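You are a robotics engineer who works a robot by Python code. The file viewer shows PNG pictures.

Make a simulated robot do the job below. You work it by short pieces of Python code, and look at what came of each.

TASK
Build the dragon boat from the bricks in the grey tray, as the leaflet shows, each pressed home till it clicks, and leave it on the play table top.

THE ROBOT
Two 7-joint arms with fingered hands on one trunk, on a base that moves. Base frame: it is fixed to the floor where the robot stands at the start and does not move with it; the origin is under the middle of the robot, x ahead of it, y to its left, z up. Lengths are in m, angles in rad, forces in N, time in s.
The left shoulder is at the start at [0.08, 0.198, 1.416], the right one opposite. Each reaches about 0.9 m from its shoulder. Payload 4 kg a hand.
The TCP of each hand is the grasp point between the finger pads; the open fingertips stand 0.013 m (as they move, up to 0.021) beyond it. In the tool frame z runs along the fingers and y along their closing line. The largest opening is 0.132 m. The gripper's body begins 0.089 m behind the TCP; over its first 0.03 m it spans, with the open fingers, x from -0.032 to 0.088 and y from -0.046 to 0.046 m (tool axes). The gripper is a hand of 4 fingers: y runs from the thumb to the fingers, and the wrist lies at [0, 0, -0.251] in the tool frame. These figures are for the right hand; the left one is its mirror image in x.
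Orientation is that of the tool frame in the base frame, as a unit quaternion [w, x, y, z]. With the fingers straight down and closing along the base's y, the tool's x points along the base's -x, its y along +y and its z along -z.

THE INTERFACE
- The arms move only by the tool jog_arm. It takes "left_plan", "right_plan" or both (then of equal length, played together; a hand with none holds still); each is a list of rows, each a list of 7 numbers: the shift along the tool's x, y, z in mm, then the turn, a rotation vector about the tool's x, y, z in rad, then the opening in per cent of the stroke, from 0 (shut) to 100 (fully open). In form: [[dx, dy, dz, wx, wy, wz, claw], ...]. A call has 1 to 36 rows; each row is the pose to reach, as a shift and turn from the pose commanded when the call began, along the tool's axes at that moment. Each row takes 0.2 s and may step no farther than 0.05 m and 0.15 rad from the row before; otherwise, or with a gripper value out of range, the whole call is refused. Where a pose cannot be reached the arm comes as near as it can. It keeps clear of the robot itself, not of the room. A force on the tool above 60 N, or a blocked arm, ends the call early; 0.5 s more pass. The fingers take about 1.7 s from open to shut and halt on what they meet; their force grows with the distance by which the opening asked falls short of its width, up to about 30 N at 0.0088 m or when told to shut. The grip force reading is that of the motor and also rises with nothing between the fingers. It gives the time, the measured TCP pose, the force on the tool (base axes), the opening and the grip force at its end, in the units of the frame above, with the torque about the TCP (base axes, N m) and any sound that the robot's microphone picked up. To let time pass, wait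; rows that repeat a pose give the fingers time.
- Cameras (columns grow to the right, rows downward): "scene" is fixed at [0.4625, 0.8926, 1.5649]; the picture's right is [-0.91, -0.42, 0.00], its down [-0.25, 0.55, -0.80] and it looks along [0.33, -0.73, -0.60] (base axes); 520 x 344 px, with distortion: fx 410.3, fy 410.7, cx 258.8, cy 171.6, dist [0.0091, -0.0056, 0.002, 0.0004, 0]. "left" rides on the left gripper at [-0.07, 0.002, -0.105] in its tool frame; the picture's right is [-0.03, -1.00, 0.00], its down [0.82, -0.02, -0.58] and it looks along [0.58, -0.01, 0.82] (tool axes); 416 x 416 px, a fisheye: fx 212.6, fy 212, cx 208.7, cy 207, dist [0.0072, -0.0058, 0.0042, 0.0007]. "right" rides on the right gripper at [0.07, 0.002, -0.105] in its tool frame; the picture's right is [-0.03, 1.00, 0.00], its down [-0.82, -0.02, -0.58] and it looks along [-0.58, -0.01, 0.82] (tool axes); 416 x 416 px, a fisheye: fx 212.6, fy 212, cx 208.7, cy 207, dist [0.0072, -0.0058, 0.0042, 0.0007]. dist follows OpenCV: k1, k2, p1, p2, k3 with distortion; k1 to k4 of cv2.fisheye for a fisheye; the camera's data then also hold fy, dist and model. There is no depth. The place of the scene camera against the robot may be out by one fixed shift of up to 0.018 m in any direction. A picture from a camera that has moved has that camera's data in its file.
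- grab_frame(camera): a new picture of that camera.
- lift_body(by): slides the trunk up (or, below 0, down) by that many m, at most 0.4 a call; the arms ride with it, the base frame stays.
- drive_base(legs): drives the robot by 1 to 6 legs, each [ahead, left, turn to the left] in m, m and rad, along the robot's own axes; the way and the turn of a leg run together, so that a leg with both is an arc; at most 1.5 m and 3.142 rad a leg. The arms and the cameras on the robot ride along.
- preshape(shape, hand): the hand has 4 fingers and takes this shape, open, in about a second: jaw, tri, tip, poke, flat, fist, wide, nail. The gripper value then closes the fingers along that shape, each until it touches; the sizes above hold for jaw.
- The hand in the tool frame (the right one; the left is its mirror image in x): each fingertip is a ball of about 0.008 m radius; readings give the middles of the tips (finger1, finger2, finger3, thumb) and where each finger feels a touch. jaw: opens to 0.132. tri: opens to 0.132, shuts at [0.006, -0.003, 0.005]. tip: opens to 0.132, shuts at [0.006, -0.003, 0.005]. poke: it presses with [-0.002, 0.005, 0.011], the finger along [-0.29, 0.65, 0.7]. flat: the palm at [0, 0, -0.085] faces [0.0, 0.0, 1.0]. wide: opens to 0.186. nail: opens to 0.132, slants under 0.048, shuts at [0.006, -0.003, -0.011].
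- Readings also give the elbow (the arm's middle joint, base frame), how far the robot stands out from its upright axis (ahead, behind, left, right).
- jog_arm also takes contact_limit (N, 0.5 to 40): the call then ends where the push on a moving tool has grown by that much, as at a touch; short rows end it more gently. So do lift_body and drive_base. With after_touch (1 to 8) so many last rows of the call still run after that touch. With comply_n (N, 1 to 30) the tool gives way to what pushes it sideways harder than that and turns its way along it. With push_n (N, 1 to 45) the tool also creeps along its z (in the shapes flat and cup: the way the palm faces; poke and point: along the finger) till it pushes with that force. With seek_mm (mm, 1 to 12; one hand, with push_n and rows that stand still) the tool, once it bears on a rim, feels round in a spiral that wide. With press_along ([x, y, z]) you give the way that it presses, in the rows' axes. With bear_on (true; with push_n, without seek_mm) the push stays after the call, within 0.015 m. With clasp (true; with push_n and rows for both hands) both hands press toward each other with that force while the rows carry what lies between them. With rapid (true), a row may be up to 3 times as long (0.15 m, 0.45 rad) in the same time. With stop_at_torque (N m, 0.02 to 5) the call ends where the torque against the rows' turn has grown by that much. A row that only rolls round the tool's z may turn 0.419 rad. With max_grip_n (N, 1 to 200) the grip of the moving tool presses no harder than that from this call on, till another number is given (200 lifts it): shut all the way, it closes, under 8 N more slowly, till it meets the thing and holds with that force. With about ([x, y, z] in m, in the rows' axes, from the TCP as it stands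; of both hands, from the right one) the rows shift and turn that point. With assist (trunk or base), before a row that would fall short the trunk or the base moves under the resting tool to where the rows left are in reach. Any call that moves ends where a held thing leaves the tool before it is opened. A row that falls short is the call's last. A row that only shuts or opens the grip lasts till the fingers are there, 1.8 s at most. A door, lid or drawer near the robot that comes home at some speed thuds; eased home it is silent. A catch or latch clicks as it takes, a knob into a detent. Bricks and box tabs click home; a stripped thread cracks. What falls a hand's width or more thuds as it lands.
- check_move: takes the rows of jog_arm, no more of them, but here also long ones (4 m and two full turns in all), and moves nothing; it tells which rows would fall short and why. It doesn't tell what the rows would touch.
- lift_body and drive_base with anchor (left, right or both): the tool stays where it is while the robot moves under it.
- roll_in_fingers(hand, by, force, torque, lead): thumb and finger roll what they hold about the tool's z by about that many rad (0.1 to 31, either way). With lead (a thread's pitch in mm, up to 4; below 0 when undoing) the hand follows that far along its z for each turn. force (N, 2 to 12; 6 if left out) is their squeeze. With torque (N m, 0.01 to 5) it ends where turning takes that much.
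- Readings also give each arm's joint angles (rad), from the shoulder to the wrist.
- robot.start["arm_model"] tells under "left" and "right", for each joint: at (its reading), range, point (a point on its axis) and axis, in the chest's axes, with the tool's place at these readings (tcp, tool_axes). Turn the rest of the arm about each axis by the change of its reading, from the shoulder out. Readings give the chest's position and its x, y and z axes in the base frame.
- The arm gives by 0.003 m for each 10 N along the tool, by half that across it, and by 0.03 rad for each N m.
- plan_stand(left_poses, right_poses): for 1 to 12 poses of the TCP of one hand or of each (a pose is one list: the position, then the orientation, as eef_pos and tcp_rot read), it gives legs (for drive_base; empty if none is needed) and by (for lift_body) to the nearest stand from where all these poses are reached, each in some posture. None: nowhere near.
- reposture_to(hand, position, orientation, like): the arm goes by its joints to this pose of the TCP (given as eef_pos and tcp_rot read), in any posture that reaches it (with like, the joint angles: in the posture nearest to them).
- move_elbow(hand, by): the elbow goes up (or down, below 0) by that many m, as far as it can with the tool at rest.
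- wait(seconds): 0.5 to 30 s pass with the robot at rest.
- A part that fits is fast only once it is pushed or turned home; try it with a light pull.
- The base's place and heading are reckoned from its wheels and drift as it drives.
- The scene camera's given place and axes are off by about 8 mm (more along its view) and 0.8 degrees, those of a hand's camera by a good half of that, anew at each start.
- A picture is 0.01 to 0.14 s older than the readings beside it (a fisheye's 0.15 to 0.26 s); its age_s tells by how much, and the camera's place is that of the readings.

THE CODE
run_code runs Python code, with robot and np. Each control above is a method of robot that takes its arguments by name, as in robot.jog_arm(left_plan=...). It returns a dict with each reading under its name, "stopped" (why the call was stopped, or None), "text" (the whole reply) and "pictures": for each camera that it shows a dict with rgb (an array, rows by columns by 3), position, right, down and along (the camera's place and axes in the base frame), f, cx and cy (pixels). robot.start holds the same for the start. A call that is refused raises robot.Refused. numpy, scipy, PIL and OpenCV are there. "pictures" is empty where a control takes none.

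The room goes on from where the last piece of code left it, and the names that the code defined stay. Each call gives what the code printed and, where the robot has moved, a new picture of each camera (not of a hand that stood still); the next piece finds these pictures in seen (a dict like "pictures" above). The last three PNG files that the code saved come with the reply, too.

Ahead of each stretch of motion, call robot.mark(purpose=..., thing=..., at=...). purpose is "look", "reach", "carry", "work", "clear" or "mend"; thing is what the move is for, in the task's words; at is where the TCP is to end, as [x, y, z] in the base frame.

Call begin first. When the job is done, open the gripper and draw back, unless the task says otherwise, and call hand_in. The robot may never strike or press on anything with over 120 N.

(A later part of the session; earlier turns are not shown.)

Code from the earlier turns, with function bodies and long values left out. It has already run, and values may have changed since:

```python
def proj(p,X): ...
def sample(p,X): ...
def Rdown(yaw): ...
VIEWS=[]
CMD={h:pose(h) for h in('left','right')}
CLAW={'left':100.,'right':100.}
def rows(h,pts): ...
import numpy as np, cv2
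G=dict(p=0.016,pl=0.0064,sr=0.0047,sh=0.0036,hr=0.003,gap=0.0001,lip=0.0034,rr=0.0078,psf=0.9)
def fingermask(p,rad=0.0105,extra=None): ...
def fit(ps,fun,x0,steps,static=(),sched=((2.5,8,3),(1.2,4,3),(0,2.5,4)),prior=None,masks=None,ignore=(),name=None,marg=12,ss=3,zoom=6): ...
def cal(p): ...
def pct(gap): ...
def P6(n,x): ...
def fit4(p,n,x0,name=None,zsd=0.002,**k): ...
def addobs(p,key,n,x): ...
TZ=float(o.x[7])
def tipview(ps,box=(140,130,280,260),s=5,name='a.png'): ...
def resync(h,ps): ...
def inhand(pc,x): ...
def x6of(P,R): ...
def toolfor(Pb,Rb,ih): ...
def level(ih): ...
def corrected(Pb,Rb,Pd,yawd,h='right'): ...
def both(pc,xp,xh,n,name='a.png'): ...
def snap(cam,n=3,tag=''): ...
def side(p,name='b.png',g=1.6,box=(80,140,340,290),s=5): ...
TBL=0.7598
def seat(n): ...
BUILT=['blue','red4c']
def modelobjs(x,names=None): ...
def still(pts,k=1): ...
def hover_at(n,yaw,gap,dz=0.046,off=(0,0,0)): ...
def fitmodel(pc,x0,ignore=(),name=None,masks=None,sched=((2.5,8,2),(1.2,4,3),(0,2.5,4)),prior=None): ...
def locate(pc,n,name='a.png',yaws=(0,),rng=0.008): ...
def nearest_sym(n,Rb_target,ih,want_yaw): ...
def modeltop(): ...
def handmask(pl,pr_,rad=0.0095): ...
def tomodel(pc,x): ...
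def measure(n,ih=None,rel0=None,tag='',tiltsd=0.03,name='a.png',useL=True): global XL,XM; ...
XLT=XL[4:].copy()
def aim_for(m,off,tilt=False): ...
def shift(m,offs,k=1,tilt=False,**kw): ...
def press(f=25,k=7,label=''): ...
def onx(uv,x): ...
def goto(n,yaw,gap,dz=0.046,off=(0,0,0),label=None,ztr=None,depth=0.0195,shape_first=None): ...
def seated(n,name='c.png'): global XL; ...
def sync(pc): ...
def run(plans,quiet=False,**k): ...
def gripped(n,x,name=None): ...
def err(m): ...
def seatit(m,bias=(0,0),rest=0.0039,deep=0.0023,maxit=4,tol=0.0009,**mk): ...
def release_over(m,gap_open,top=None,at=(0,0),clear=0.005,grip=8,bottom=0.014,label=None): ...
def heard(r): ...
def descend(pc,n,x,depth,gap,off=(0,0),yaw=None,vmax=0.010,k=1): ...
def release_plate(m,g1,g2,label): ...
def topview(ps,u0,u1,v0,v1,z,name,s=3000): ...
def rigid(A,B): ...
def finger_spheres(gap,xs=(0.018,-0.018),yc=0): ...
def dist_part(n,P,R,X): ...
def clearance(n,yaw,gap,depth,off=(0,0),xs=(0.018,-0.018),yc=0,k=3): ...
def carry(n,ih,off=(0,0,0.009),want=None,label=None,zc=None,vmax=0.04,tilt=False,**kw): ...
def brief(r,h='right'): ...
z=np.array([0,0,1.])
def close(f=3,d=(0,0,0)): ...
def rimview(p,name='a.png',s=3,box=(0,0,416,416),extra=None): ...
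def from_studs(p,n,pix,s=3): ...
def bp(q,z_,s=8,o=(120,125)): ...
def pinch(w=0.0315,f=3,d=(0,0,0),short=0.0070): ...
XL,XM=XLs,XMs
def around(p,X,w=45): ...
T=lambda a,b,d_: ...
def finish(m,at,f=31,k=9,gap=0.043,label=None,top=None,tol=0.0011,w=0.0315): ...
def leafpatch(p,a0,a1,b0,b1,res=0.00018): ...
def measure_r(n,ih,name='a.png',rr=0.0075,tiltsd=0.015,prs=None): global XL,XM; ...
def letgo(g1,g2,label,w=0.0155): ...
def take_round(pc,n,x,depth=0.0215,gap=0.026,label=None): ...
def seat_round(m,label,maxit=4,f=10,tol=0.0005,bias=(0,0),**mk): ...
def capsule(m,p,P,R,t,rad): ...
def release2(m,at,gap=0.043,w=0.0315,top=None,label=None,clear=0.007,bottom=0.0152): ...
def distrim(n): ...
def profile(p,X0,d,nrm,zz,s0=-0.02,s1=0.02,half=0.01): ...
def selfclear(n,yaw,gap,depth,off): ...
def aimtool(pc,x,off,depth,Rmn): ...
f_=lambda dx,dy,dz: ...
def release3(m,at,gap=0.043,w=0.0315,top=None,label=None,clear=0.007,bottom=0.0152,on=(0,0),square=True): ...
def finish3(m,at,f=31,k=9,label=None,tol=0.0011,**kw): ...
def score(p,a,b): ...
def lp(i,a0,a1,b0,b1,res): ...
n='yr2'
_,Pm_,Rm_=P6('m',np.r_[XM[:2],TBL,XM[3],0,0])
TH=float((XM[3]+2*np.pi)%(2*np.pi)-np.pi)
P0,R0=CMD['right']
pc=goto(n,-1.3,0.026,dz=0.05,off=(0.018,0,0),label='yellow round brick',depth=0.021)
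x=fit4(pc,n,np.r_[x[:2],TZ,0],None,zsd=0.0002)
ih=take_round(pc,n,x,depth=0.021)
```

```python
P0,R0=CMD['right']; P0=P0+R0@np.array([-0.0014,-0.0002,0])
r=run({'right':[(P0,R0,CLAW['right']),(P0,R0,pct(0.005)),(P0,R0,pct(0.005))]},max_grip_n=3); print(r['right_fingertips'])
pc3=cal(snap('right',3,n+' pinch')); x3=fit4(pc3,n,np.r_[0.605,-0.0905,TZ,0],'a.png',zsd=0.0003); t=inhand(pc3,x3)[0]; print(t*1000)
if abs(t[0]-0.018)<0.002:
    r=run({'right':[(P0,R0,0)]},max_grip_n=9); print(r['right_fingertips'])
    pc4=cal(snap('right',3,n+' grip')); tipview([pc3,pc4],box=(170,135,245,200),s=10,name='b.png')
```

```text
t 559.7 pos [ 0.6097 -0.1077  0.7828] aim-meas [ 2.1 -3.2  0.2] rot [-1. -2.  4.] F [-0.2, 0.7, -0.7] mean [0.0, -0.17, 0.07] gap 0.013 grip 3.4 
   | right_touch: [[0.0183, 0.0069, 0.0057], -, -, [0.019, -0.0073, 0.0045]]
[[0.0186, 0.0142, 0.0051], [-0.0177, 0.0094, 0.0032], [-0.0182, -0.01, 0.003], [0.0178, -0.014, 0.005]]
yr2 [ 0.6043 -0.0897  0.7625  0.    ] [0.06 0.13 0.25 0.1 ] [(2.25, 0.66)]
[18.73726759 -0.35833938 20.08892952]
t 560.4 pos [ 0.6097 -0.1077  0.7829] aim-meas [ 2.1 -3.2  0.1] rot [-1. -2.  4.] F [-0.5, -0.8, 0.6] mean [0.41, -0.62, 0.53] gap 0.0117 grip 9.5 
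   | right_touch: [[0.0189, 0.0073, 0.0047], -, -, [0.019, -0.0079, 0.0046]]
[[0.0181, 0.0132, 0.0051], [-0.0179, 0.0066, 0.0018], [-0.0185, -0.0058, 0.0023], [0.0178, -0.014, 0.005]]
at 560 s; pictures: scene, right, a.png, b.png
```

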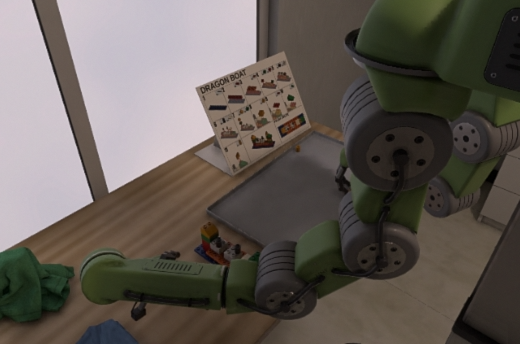

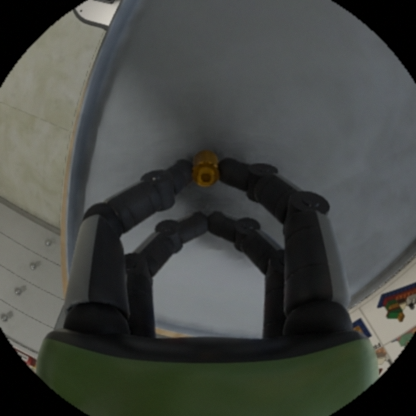

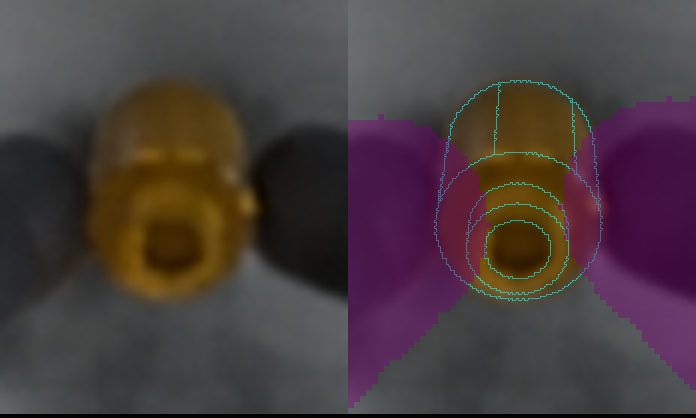

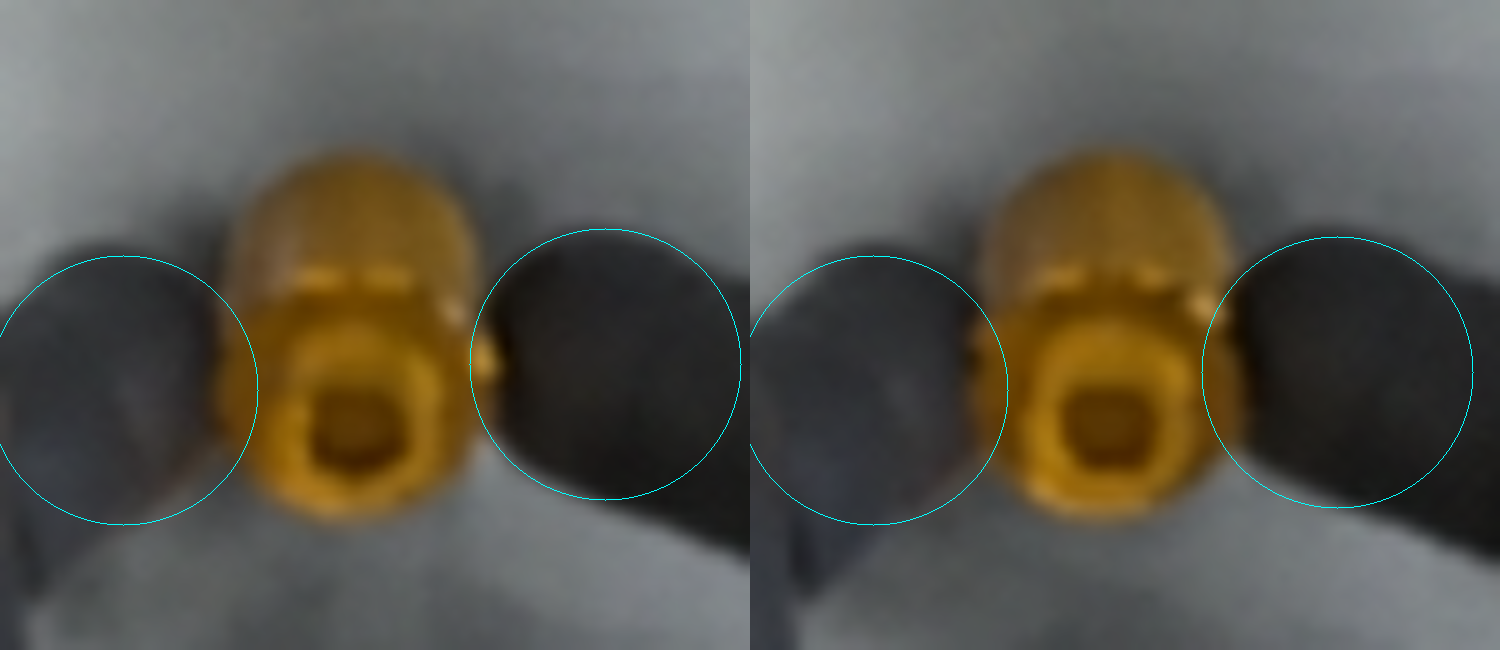

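```python
sync(pc4)
ih=(np.array([0.019,0.0,0.0188]),np.diag([1.,-1,-1]))
r,ih=carry(n,ih,off=(0,0,0.010),want=-1.65,label='yellow round brick')
if not r['stopped']:
    m=measure_r(n,ih); side(m['pl'],box=(230,135,330,215),s=10)
```

```text
t 564.7 pos [0.7224 0.2914 0.8776] aim-meas [-2.5  0.5  0.6] rot [-3. -3. -1.] F [0.0, 0.0, -0.7] mean [-0.08, 0.07, -0.11] gap 0.0117 grip 8.4 
   | right_touch: [[0.0199, 0.0065, 0.0046], -, -, [0.019, -0.008, 0.005]]
model R [ 7.9570e-01  2.9990e-01  7.5810e-01  2.8814e+00 -8.0000e-04  1.2000e-03] [(3.0, 0.75)] L-R mm [-0.4 -0.8  0.8  2. ] [(3.5, 0.67)]
yr2 off seat mm: by given in-hand [ 0.89  0.59 10.71]  fit [ 1.13 -0.09  9.95] tilt [-24.  -5.] sd [0.07 0.1  0.24 0.1  4.07 3.99] [(2.67, 0.72), (11.65, 0.18)]
   in hand [19.7 -0.1 19.6]
at 565 s; pictures: scene, right, a.png, b.png
```

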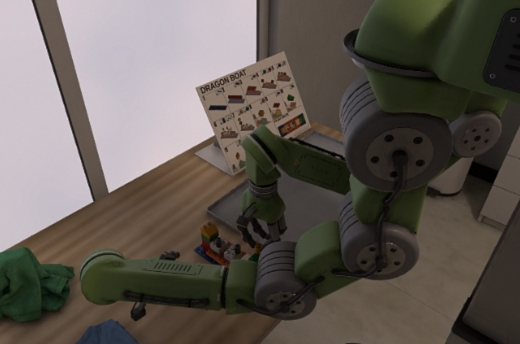

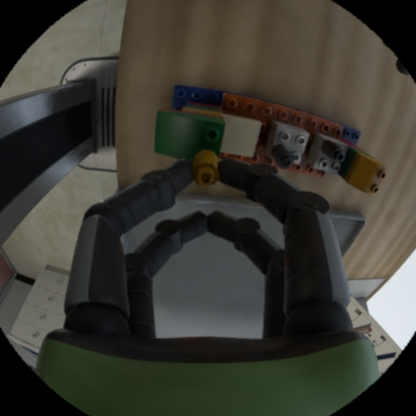

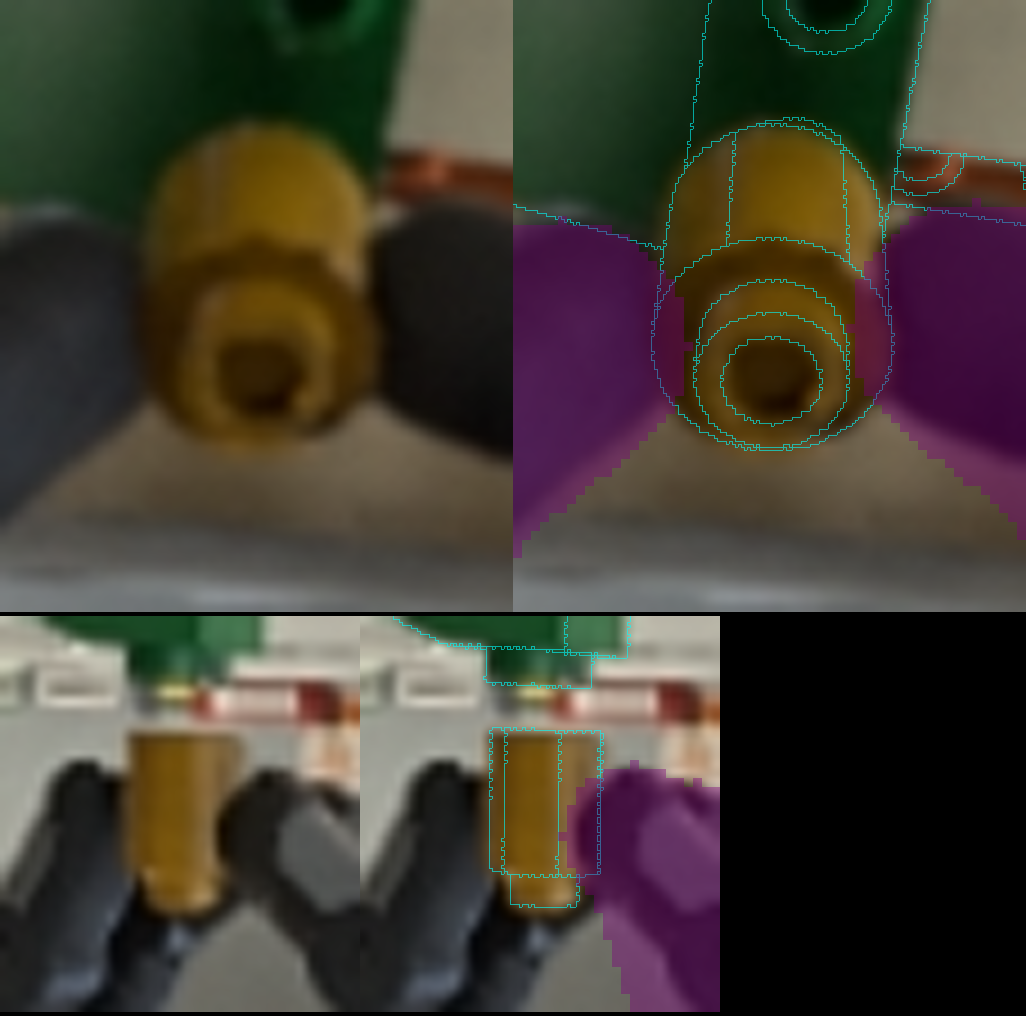

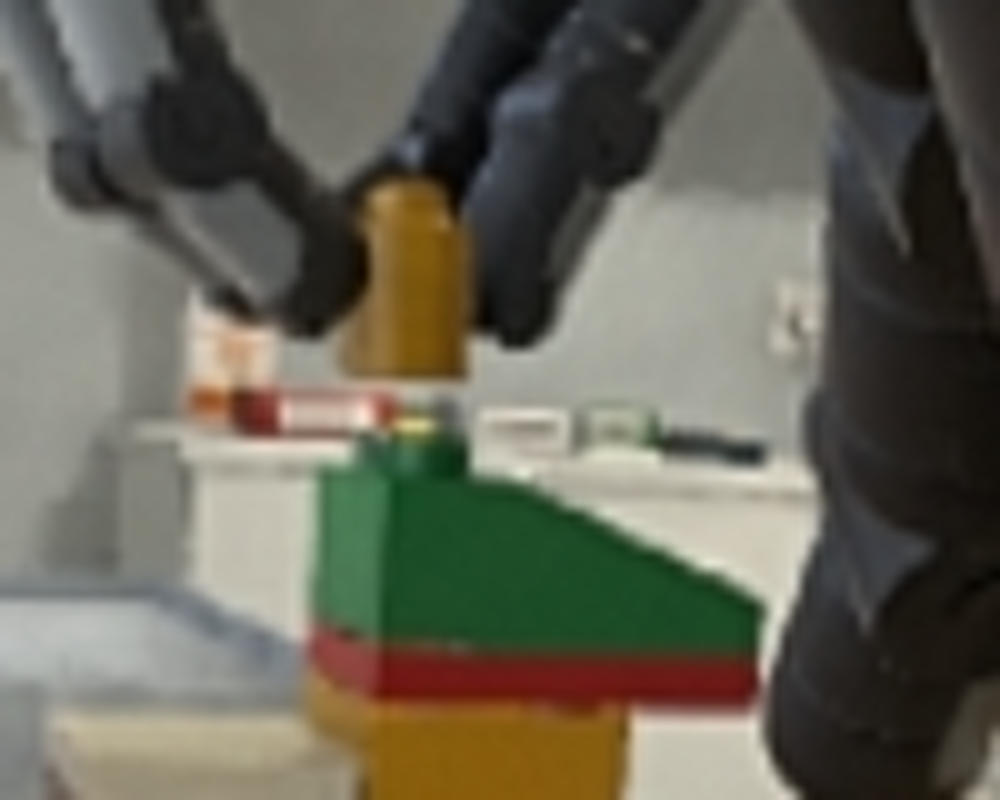

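```python
def measure_h(n,ih,name='a.png',rr=0.0077,prs=None):
    """round on the head: height from the side camera, place from the hand camera"""
    global XM,XL
    pr_,pl=prs or (cal(snap('right',3,n)),cal(snap('left',3,n))); Pq,Rq=pr_['tool']
    held=(n,Pq+Rq@ih[0],Rq@ih[1]); mr=fingermask(pr_); ml=handmask(pl,pr_)
    xr,sd,ir=fitmodel(pr_,XM,ignore=[held],masks=[mr],prior=(np.r_[XM[:2],TBL,XM[3],0,0],[.01,.01,.004,.05,.004,.004]))
    G['psf']=0.6; xl,sd,il=fitmodel(pl,XL+np.r_[(xr-XM)[:2],0,xr[3]-XM[3],0,0],ignore=[held],masks=[ml],prior=(np.r_[xr[:2],XL[2],xr[3],XLT],[.002,.002,.002,.005,.003,.003])); G['psf']=0.75
    _,P,R=P6('m',xr); rel=x6of((held[1]-P)@R,R.T@held[2]); rel[3:]=0; rel_ih=rel.copy()
    qr=tomodel(pr_,xr); ql=tomodel(pl,xl); stat=[(k_,seat(k_),np.eye(3)) for k_ in BUILT]
    mr2=fingermask(pr_,0.0078); ml2=fingermask(pl).astype(np.uint8)
    for t in pr_['tips']: capsule(ml2,pl,Pq,Rq,t,0.0075) if t[0]>0 and t[1]>0 else None
    old=G['rr']; G['rr']=rr
    try:
        # the slope itself, in both views, as the local reference
        s=seat('gslope'); st2=[o for o in stat if o[0]!='gslope']+[(n,rel[:3],np.eye(3))]
        gl,_,igl,_=fit([ql],lambda x:[('gslope',s+[x[0],0,x[1]],np.eye(3))],[0,0],[2e-4,2e-4],static=st2,masks=[ml2>0],prior=([0,0],[.002,.002]),sched=((1.2,4,3),(0,2.5,4)))
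        gr,_,igr,_=fit([qr],lambda x:[('gslope',s+[x[0],x[1],0],np.eye(3))],[0,0],[2e-4,2e-4],static=st2,masks=[mr2],prior=([0,0],[.002,.002]),sched=((1.2,4,3),(0,2.5,4)))
        G['psf']=0.6
        hl,_,ihl,_=fit([ql],lambda x:[(n,np.array([x[0],rel[1],x[1]]),np.eye(3))],[rel[0],rel[2]],[2e-4,2e-4],static=stat,masks=[ml2>0],prior=([rel[0],rel[2]],[.003,.003]),sched=((1.2,4,3),(0,2.5,5)),name='c.png' if name else None,zoom=9)
        zz=hl[1]-gl[1]; G['psf']=0.75
        hr,_,ihr,_=fit([qr],lambda x:[P6(n,np.r_[x[0],x[1],zz,0,x[2],x[3]])],[rel[0],rel[1],0,0],[2e-4,2e-4,.01,.01],static=stat,masks=[mr2],prior=([rel[0],rel[1],0,0],[.01,.01,.01,.01]),sched=((1.2,4,3),(0,2.5,5)),name=name,zoom=9)
    finally: G['rr']=old; G['psf']=0.8
    XM=xr; XL=xl; sn=seat(n)
    raw=np.r_[hr[0],hr[1],zz,0,hr[2],hr[3]]; rel=raw.copy(); rel[:2]-=gr
    print('slope offsets L(x,z)',(gl*1000).round(2),'R(x,y)',(gr*1000).round(2),igl,igr)
    print(n,'off seat mm',((rel[:3]-sn)*1000).round(2),'tilt',(rel[4:]*1000).round(0),'| side x',round((hl[0]-gl[0]-sn[0])*1000,2),'| by in-hand',((rel_ih[:3]-sn)*1000).round(2),ihl,ihr)
    _,Pb,Rb=P6(n,raw); ihn=((P+R@Pb-Pq)@Rq,Rq.T@R@Rb); print('   in hand',(ihn[0]*1000).round(1))
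    return dict(rel=rel,rel_ih=rel_ih,ih=ihn,pr=pr_,pl=pl,xr=xr,n=n)
m=measure_h(n,ih,prs=(m['pr'],m['pl']))
```

```text
slope offsets L(x,z) [0.38 0.01] R(x,y) [ 0.06 -0.03] [(2.83, 0.76)] [(1.83, 0.79)]
yr2 off seat mm [ 1.19 -0.11 10.45] tilt [-12.  -9.] | side x 1.47 | by in-hand [ 0.9   0.55 10.68] [(11.71, 0.17)] [(2.72, 0.68)]
   in hand [19.7 -0.2 19. ]
at 565 s; pictures: c.png, a.png
```

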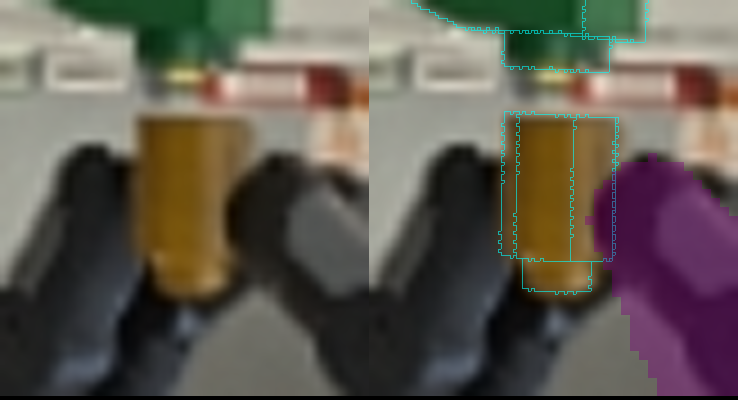

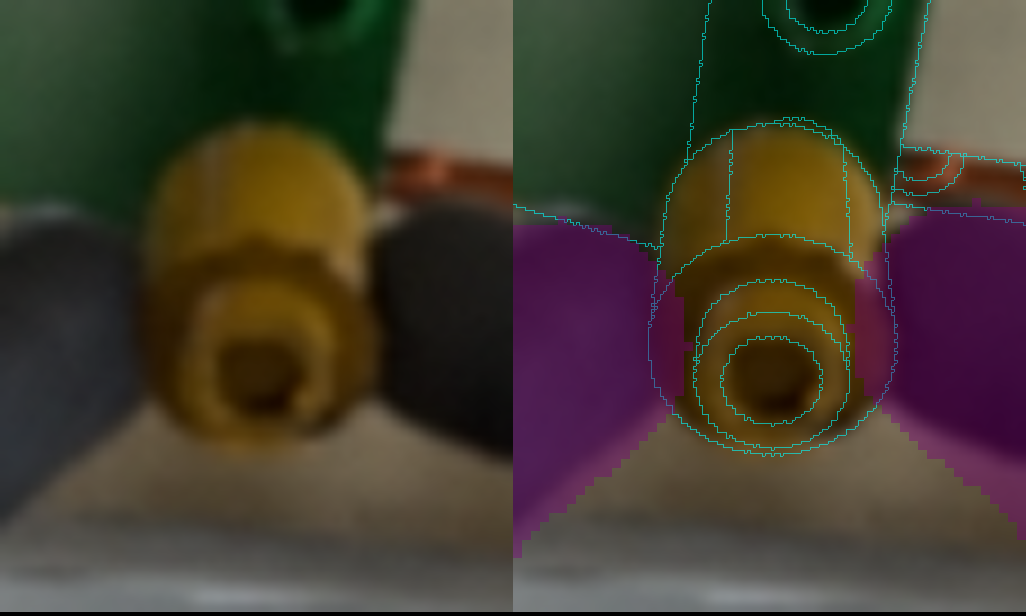

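```python
def seat_horn(m,label,maxit=4,f=10,tol=0.0005,bias=(0,0)):
    n=m['n']
    for it in range(maxit):
        e,_=err(m); lat=np.hypot(e[0]-bias[0],e[1]-bias[1]); tx,ty=bias[0]+0.22*(e[0]-bias[0]),bias[1]+0.22*(e[1]-bias[1])
        if lat<tol+0.0002 and e[2]<0.0041: break
        if lat>tol:
            offs=[(tx,ty,0.0056)]
            if e[2]>0.008: offs=[((e[0]+tx)/2,(e[1]+ty)/2,(e[2]+0.0056)/2)]+offs
            if e[2]<0.0048: offs=[(e[0],e[1],0.006)]+offs
            shift(m,offs,3)
        else: shift(m,[(tx,ty,min(e[2],0.0046)),(tx,ty,0.0034),(tx,ty,0.0024)],2)
        m=measure_h(n,m['ih'])
    e,_=err(m); lat=np.hypot(e[0]-bias[0],e[1]-bias[1])
    if lat<tol+0.0002 and e[2]<0.0041:
        r=press(f,6,label); return m,('click' in r['text'])
    return m,None
m,ok=seat_horn(m,'yellow round brick',maxit=3); print(ok)
side(cal(snap('left',3,n+' pressed')),box=(230,135,330,215),s=10)
```

```text
t 565.9 pos [0.7222 0.2912 0.8744] aim-meas [-1.4  0.4 -1. ] rot [-3. -3. -1.] F [-0.4, 0.2, 0.0] mean [0.33, -0.13, 0.17] gap 0.0117 grip 9.6 
   | right_touch: [[0.0183, 0.0074, 0.0042], -, -, [0.0188, -0.0086, 0.0045]]
slope offsets L(x,z) [ 0.43 -0.03] R(x,y) [ 0.05 -0.08] [(2.85, 0.84)] [(1.7, 0.79)]
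yr2 off seat mm [0.43 0.82 4.03] tilt [-16.  -0.] | side x 0.25 | by in-hand [ 0.7  -0.02  5.77] [(12.03, 0.29)] [(2.41, 0.77)]
   in hand [18.9 -0.1 20.8]
t 567.0 pos [0.7226 0.2912 0.8764] aim-meas [-1.3  0.9 -1.5] rot [-3. -3. -1.] F [-0.5, 0.4, 0.0] mean [-0.18, -0.18, -0.06] gap 0.0117 grip 8.9 
   | right_touch: [[0.0195, 0.0073, 0.0046], -, -, [0.0193, -0.0077, 0.0047]]
slope offsets L(x,z) [0.45 0.03] R(x,y) [ 0.03 -0.07] [(2.95, 0.83)] [(1.72, 0.78)]
yr2 off seat mm [-0.41  0.88  5.69] tilt [-19.  -9.] | side x -0.76 | by in-hand [-0.51  0.69  6.12] [(12.15, 0.26)] [(2.62, 0.75)]
   in hand [18.9 -0.3 21.2]
t 567.9 pos [0.7222 0.2922 0.8769] aim-meas [-1.1  0.6 -2.1] rot [-3. -3. -1.] F [-0.7, 0.0, -0.3] mean [0.2, 0.07, 0.14] gap 0.0117 grip 9.0 
   | right_touch: [[0.0192, 0.0066, 0.0043], -, -, [0.0194, -0.0071, 0.0051]]
slope offsets L(x,z) [0.44 0.  ] R(x,y) [ 0.06 -0.08] [(2.96, 0.82)] [(1.65, 0.79)]
yr2 off seat mm [ 0.04 -0.72  6.25] tilt [-10.  -4.] | side x -0.03 | by in-hand [ 0.1  -0.39  5.05] [(13.02, 0.23)] [(2.37, 0.77)]
   in hand [19.3 -0.2 20. ]
None
at 568 s; pictures: scene, c.png, a.png, b.png
```

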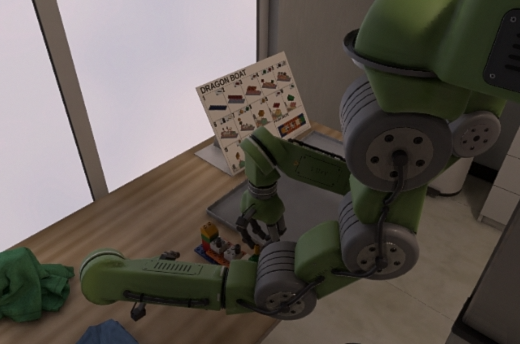

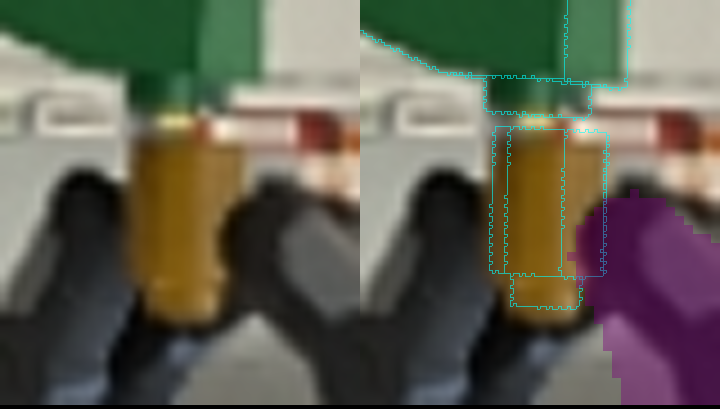

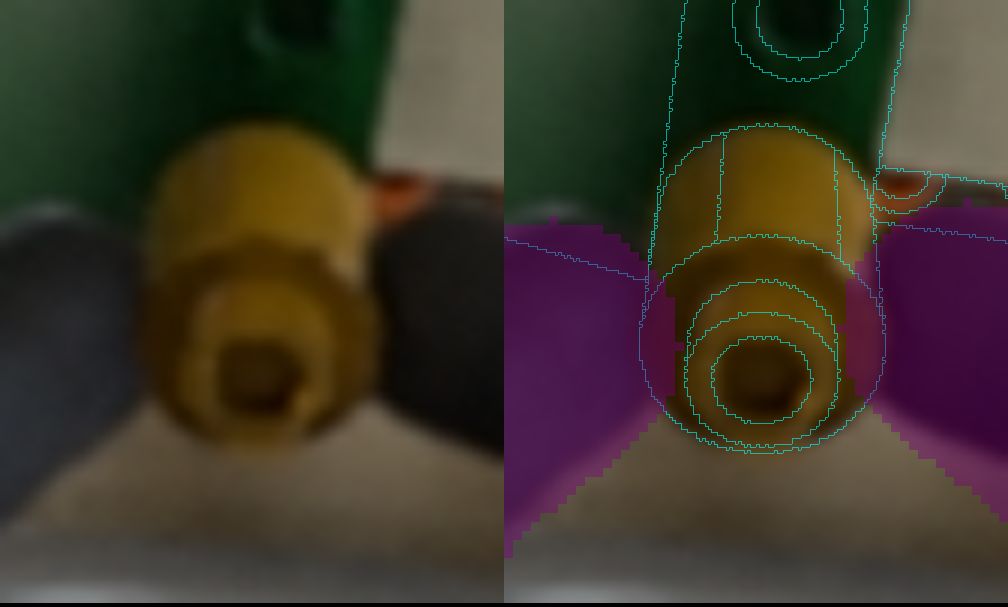

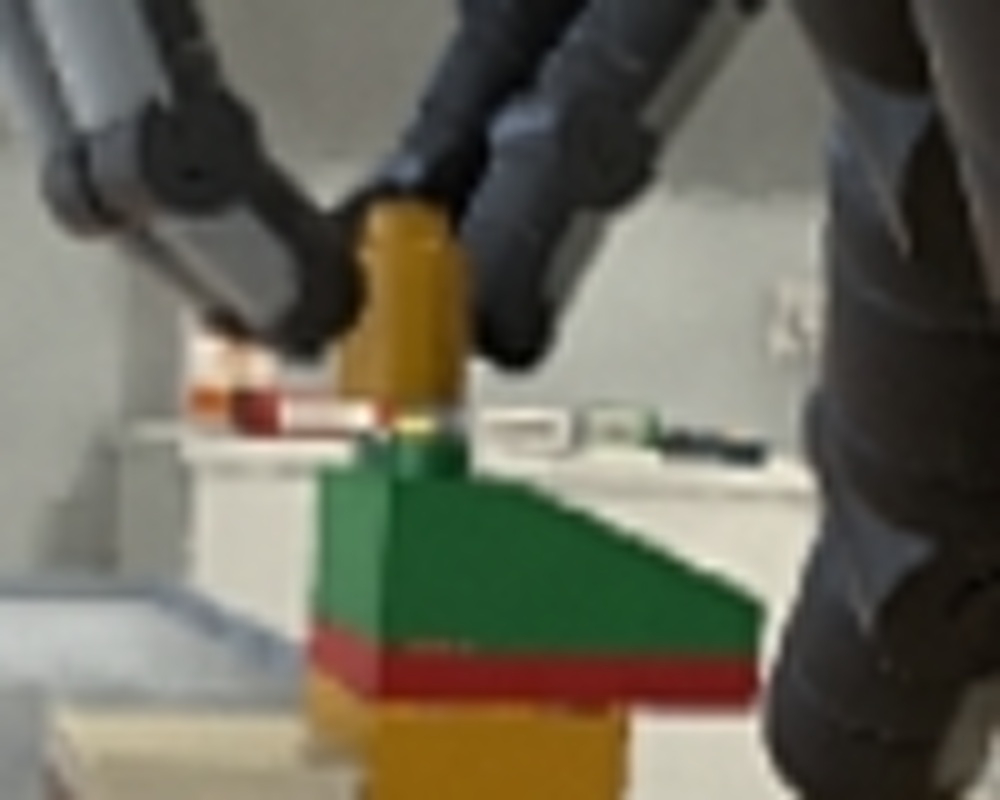

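```python
def track(p0,p1,X,half=(7,6)):
    """pixel shift of the patch round the model point X from picture p0 to p1"""
    uv=np.ravel(proj(p0,X)); s=4
    g=lambda p:cv2.resize(p['rgb'].astype(np.float32),None,fx=s,fy=s,interpolation=cv2.INTER_CUBIC)
    a,b=g(p0),g(p1); cx,cy=int(round((uv[0]+.5)*s)),int(round((uv[1]+.5)*s)); hx,hy=half[0]*s,half[1]*s; M=12*s
    T=a[cy-hy:cy+hy,cx-hx:cx+hx]; S=b[cy-hy-M:cy+hy+M,cx-hx-M:cx+hx+M]
    C=cv2.matchTemplate(S,T,cv2.TM_CCOEFF_NORMED); j,i=np.unravel_index(C.argmax(),C.shape)
    pk=lambda l,c,r_:0.5*(l-r_)/(l-2*c+r_)
    return np.array([i+pk(*C[j,i-1:i+2])-M,j+pk(*C[j-1:j+2,i])-M])/s,C.max()
def jac(q,X): return np.array([np.ravel(proj(q,X+d))-np.ravel(proj(q,X-d)) for d in np.eye(3)*0.0005]).T/0.001
Ls=[p if 'tool' in p else cal(p) for p in VIEWS if p['cam']=='left' and p['tag']=='yr2']; print(len(Ls))
REF=dict(pl=Ls[0],q=tomodel(Ls[0],XL),X=seat(n)+[0.0012,-0.0003,0.0109])
def side_delta(pl,n):
    q=REF['q']; p0=dict(q); p1=dict(q); p0['rgb']=REF['pl']['rgb']; p1['rgb']=pl['rgb']
    Xh=REF['X']+[0,0,0.018]; Xs=seat('gslope')+[-0.018,-0.016,0.004]
    dh,c1=track(p0,p1,Xh); ds,c2=track(p0,p1,Xs,(9,8)); J=jac(q,Xh)
    d=np.linalg.solve(J[:,[0,2]],dh-ds); ky=np.linalg.solve(J[:,[0,2]],J[:,1]); return d,ky,(round(float(c1),3),round(float(c2),3))
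for p in Ls: d,ky,c=side_delta(p,n); print((d*1000).round(2),ky.round(3),c)
# the clean picture: base and top of the horn against the slope's top
q=REF['q']
for nm,X in(('horn base',REF['X']),('horn stud top',REF['X']+[0,0,0.0236]),('slope top',seat(n)+[0.004,0,0])):
    zs=np.arange(-0.003,0.00301,0.0005); P_=X[None,None]+zs[:,None,None]*np.array([0,0,1.])+np.linspace(-0.002,0.002,5)[None,:,None]*np.array([1.,0,0])
    if nm=='slope top': P_=P_+[0.0,-0.024,0]+np.array([0.0015,0,0])
    print(nm,sample(q,P_).astype(float).mean((1,2)).round(0))
```

```text
4
[-0. -0.] [-0.295 -0.089] (1.0, 1.0)
[-0.27 -4.27] [-0.295 -0.089] (0.963, 0.998)
[-1.28 -2.24] [-0.295 -0.089] (0.967, 0.994)
[-0.51 -2.82] [-0.295 -0.089] (0.971, 0.994)
horn base [ 86.  97. 105. 107.  99.  79.  59.  47.  48.  50.  50.  50.  50.]
horn stud top [53. 53. 56. 56. 54. 50. 40. 30. 23. 22. 27. 34. 41.]
slope top [ 29.  27.  27.  31.  39.  59.  82. 106. 117. 124. 125. 122. 119.]
at 568 s; pictures: none, as the robot has not moved
```

```python
REF['X']=seat(n)+[0.0012,-0.0003,0.0108]
def measure_h(n,ih,name='a.png',rr=0.0077,prs=None):
    """round on the head: height by tracking in the side camera, place from the hand camera"""
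    global XM
    pr_,pl=prs or (cal(snap('right',3,n)),cal(snap('left',3,n))); Pq,Rq=pr_['tool']
    held=(n,Pq+Rq@ih[0],Rq@ih[1]); mr=fingermask(pr_)
    xr,sd,ir=fitmodel(pr_,XM,ignore=[held],masks=[mr],prior=(np.r_[XM[:2],TBL,XM[3],0,0],[.01,.01,.004,.05,.004,.004]))
    _,P,R=P6('m',xr); rel=x6of((held[1]-P)@R,R.T@held[2]); rel[3:]=0; rel_ih=rel.copy()
    qr=tomodel(pr_,xr); stat=[(k_,seat(k_),np.eye(3)) for k_ in BUILT]; mr2=fingermask(pr_,0.0078)
    d,ky,c=side_delta(pl,n); zz=REF['X'][2]+d[1]
    old=G['rr']; G['rr']=rr; G['psf']=0.75
    try: hr,_,ihr,_=fit([qr],lambda x:[P6(n,np.r_[x[0],x[1],zz,0,x[2],x[3]])],[rel[0],rel[1]-0.42*(zz-rel[2]),0,0],[2e-4,2e-4,.01,.01],static=stat,masks=[mr2],prior=([rel[0],rel[1],0,0],[.01,.01,.01,.01]),sched=((1.2,4,3),(0,2.5,5)),name=name,zoom=9)
    finally: G['rr']=old; G['psf']=0.8
    XM=xr; sn=seat(n); rel=np.r_[hr[0],hr[1],zz,0,hr[2],hr[3]]
    print(n,'off seat mm',((rel[:3]-sn)*1000).round(2),'tilt',(rel[4:]*1000).round(0),'| side x',round((REF['X'][0]+d[0]-ky[0]*(hr[1]-REF['X'][1])-sn[0])*1000,2),c,'| by in-hand',((rel_ih[:3]-sn)*1000).round(2),ihr)
    _,Pb,Rb=P6(n,rel); ihn=((P+R@Pb-Pq)@Rq,Rq.T@R@Rb); print('   in hand',(ihn[0]*1000).round(1))
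    return dict(rel=rel,rel_ih=rel_ih,ih=ihn,pr=pr_,pl=pl,xr=xr,n=n)
Rs=[p if 'tool' in p else cal(p) for p in VIEWS if p['cam']=='right' and p['tag']=='yr2']
ih0=(np.array([0.0197,-0.0002,0.0186]),ih[1])
for a_,b_ in zip(Rs,Ls): m=measure_h(n,ih0,prs=(a_,b_))
```

```text
yr2 off seat mm [ 1.24 -0.17 10.8 ] tilt [-8. -6.] | side x 1.24 (1.0, 1.0) | by in-hand [ 1.22 -0.05 10.87] [(2.75, 0.68)]
   in hand [19.8 -0.2 18.7]
yr2 off seat mm [ 0.67 -0.21  6.53] tilt [-4. -1.] | side x 0.95 (0.963, 0.998) | by in-hand [0.68 0.   6.26] [(2.58, 0.75)]
   in hand [19.9 -0.2 18.3]
yr2 off seat mm [-0.19 -0.27  8.57] tilt [-5. -7.] | side x -0.08 (0.967, 0.994) | by in-hand [-0.32 -0.03  8.27] [(2.76, 0.72)]
   in hand [20.  -0.3 18.3]
yr2 off seat mm [ 0.23 -1.44  7.99] tilt [ 1. -5.] | side x 0.35 (0.971, 0.994) | by in-hand [ 0.17 -1.23  7.67] [(2.47, 0.73)]
   in hand [19.9 -0.2 18.3]
at 568 s; pictures: a.png
```

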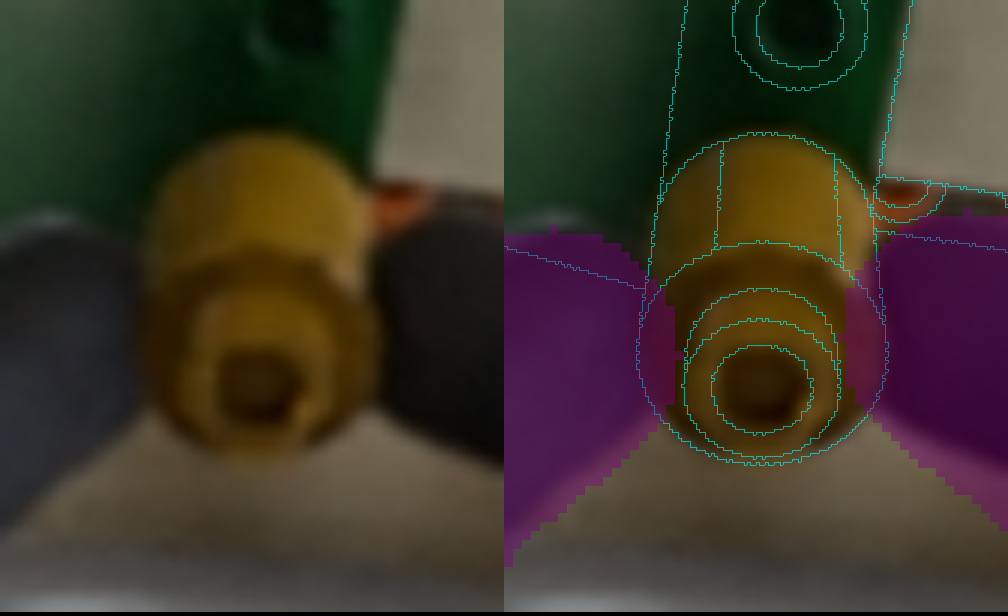

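```python
m,ok=seat_horn(m,'yellow round brick',maxit=3); print(ok)
side(cal(snap('left',3,n+' pressed')),box=(230,135,330,215),s=10)
```

```text
t 568.8 pos [0.7231 0.2911 0.8732] aim-meas [-2.1  0.6 -0.7] rot [-3. -3. -1.] F [0.2, 0.7, -0.9] mean [-0.25, 0.69, -0.35] gap 0.0117 grip 8.9 
   | right_touch: [[0.019, 0.0062, 0.0054], -, -, [0.0182, -0.0072, 0.005]]
yr2 off seat mm [0.15 0.04 6.15] tilt [-3. -3.] | side x 0.29 (0.969, 0.994) | by in-hand [0.15 0.1  6.06] [(2.85, 0.7)]
   in hand [20.  -0.2 18.2]
t 569.9 pos [0.7216 0.2912 0.8707] aim-meas [-0.5  0.5 -2. ] rot [-6.  0. -1.] F [0.3, -0.7, 3.9] mean [0.21, 0.0, 2.9] gap 0.0118 grip 9.1 
   | right_touch: [[0.0191, 0.0074, 0.0043], -, -, [0.0192, -0.0078, 0.0046]]
yr2 off seat mm [-0.07 -0.46  3.43] tilt [-6. -2.] | side x 0.44 (0.971, 0.996) | by in-hand [ 0.18 -0.55  3.17] [(2.67, 0.7)]
   in hand [19.8  0.  17.9]
t 571.3 pos [0.7238 0.2902 0.8662] aim-meas [-2.7  1.5  2.5] rot [-10.   2.  -1.] F [0.2, -0.6, 10.3] mean [-0.41, -0.81, 5.94] gap 0.0116 grip 9.4 
   | right_touch: [[0.0197, 0.008, 0.0034], -, -, [0.0178, -0.0076, 0.0058]]
   | heard: click
True
at 571 s; pictures: scene, right, a.png, b.png
```

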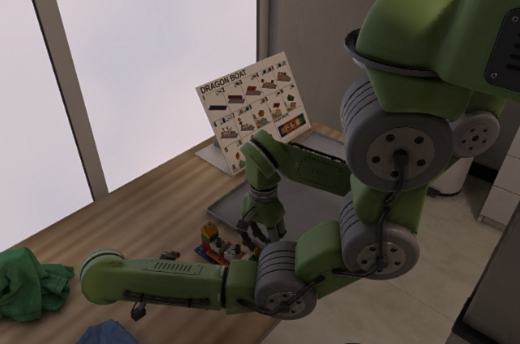

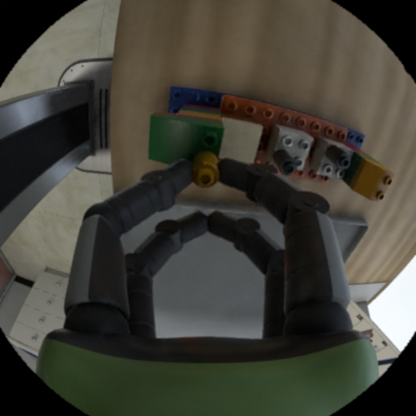

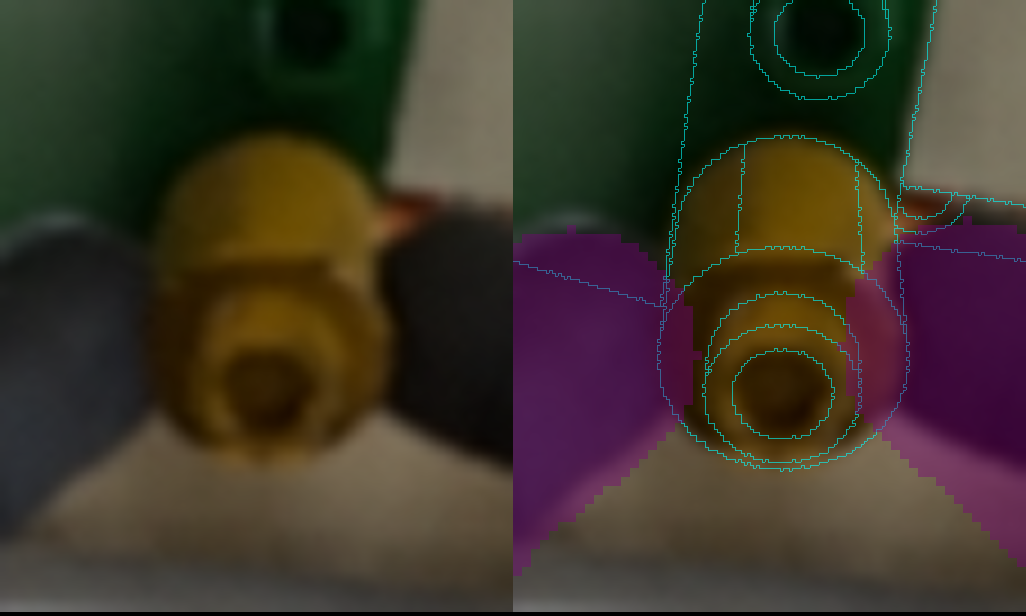

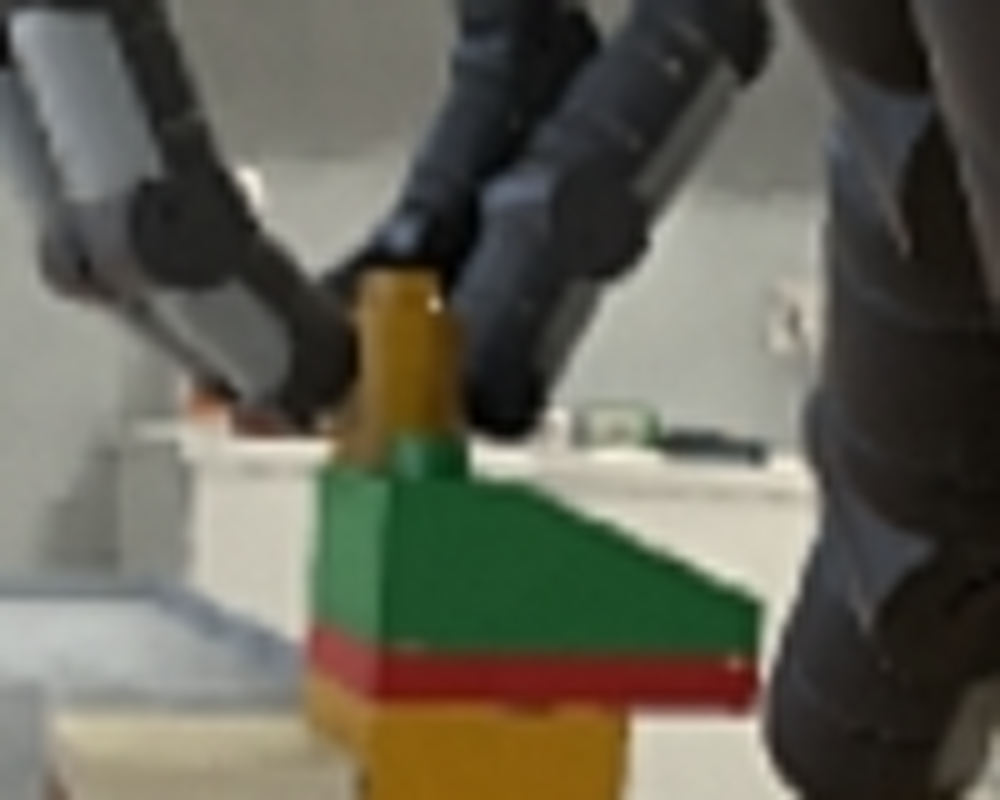

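```python
letgo(0.0185,0.024,'yellow round brick'); BUILT.append('yr2')
n='yr1'
pc=goto(n,-0.26,0.026,dz=0.05,off=(0.018,0,0),label='second yellow round brick',depth=0.021)
seated('yr2')
x=locate(pc,n,rng=0.012); x=fit4(pc,n,np.r_[x[:2],TZ,0],'a.png',zsd=0.0002); x[2]=TZ; print(inhand(pc,x)[0]*1000)
rimview(pc,'b.png',s=5,box=(110,110,310,290))
```

```text
t 573.0 pos [0.7214 0.2924 0.8663] aim-meas [-0.3 -0.7 -0.9] rot [ 1. -1. -3.] F [-0.3, 0.2, 0.0] mean [0.18, -0.01, 0.2] gap 0.0187 grip 0.0 
   opened [0.0174 0.0157 0.0159 0.0165]
t 578.5 pos [ 0.8551 -0.2503  0.8117] aim-meas [ 0.4 -2.5  1.1] rot [-0. -2. -1.] F [-0.4, -0.3, -0.2] mean [0.17, -0.15, -0.02] gap 0.0261 grip 0.1 
yr2 side check: along 0.27 mm, up -0.25 mm, pitch -12 mrad [(4.91, 0.76)] [(3.5, 0.68)] model moved [-0.1  0.  -0.2  0.4]
yr1 [ 0.8368 -0.2461  0.7634 -0.    ] [0.23 0.11 0.55 0.1 ] [(3.64, 0.56)]
yr1 [ 0.837  -0.2462  0.7628 -0.    ] [0.1  0.07 0.19 0.1 ] [(3.66, 0.56)]
[18.25979259 -0.9394514  47.85048606]
at 579 s; pictures: scene, right, c.png, a.png, b.png
```

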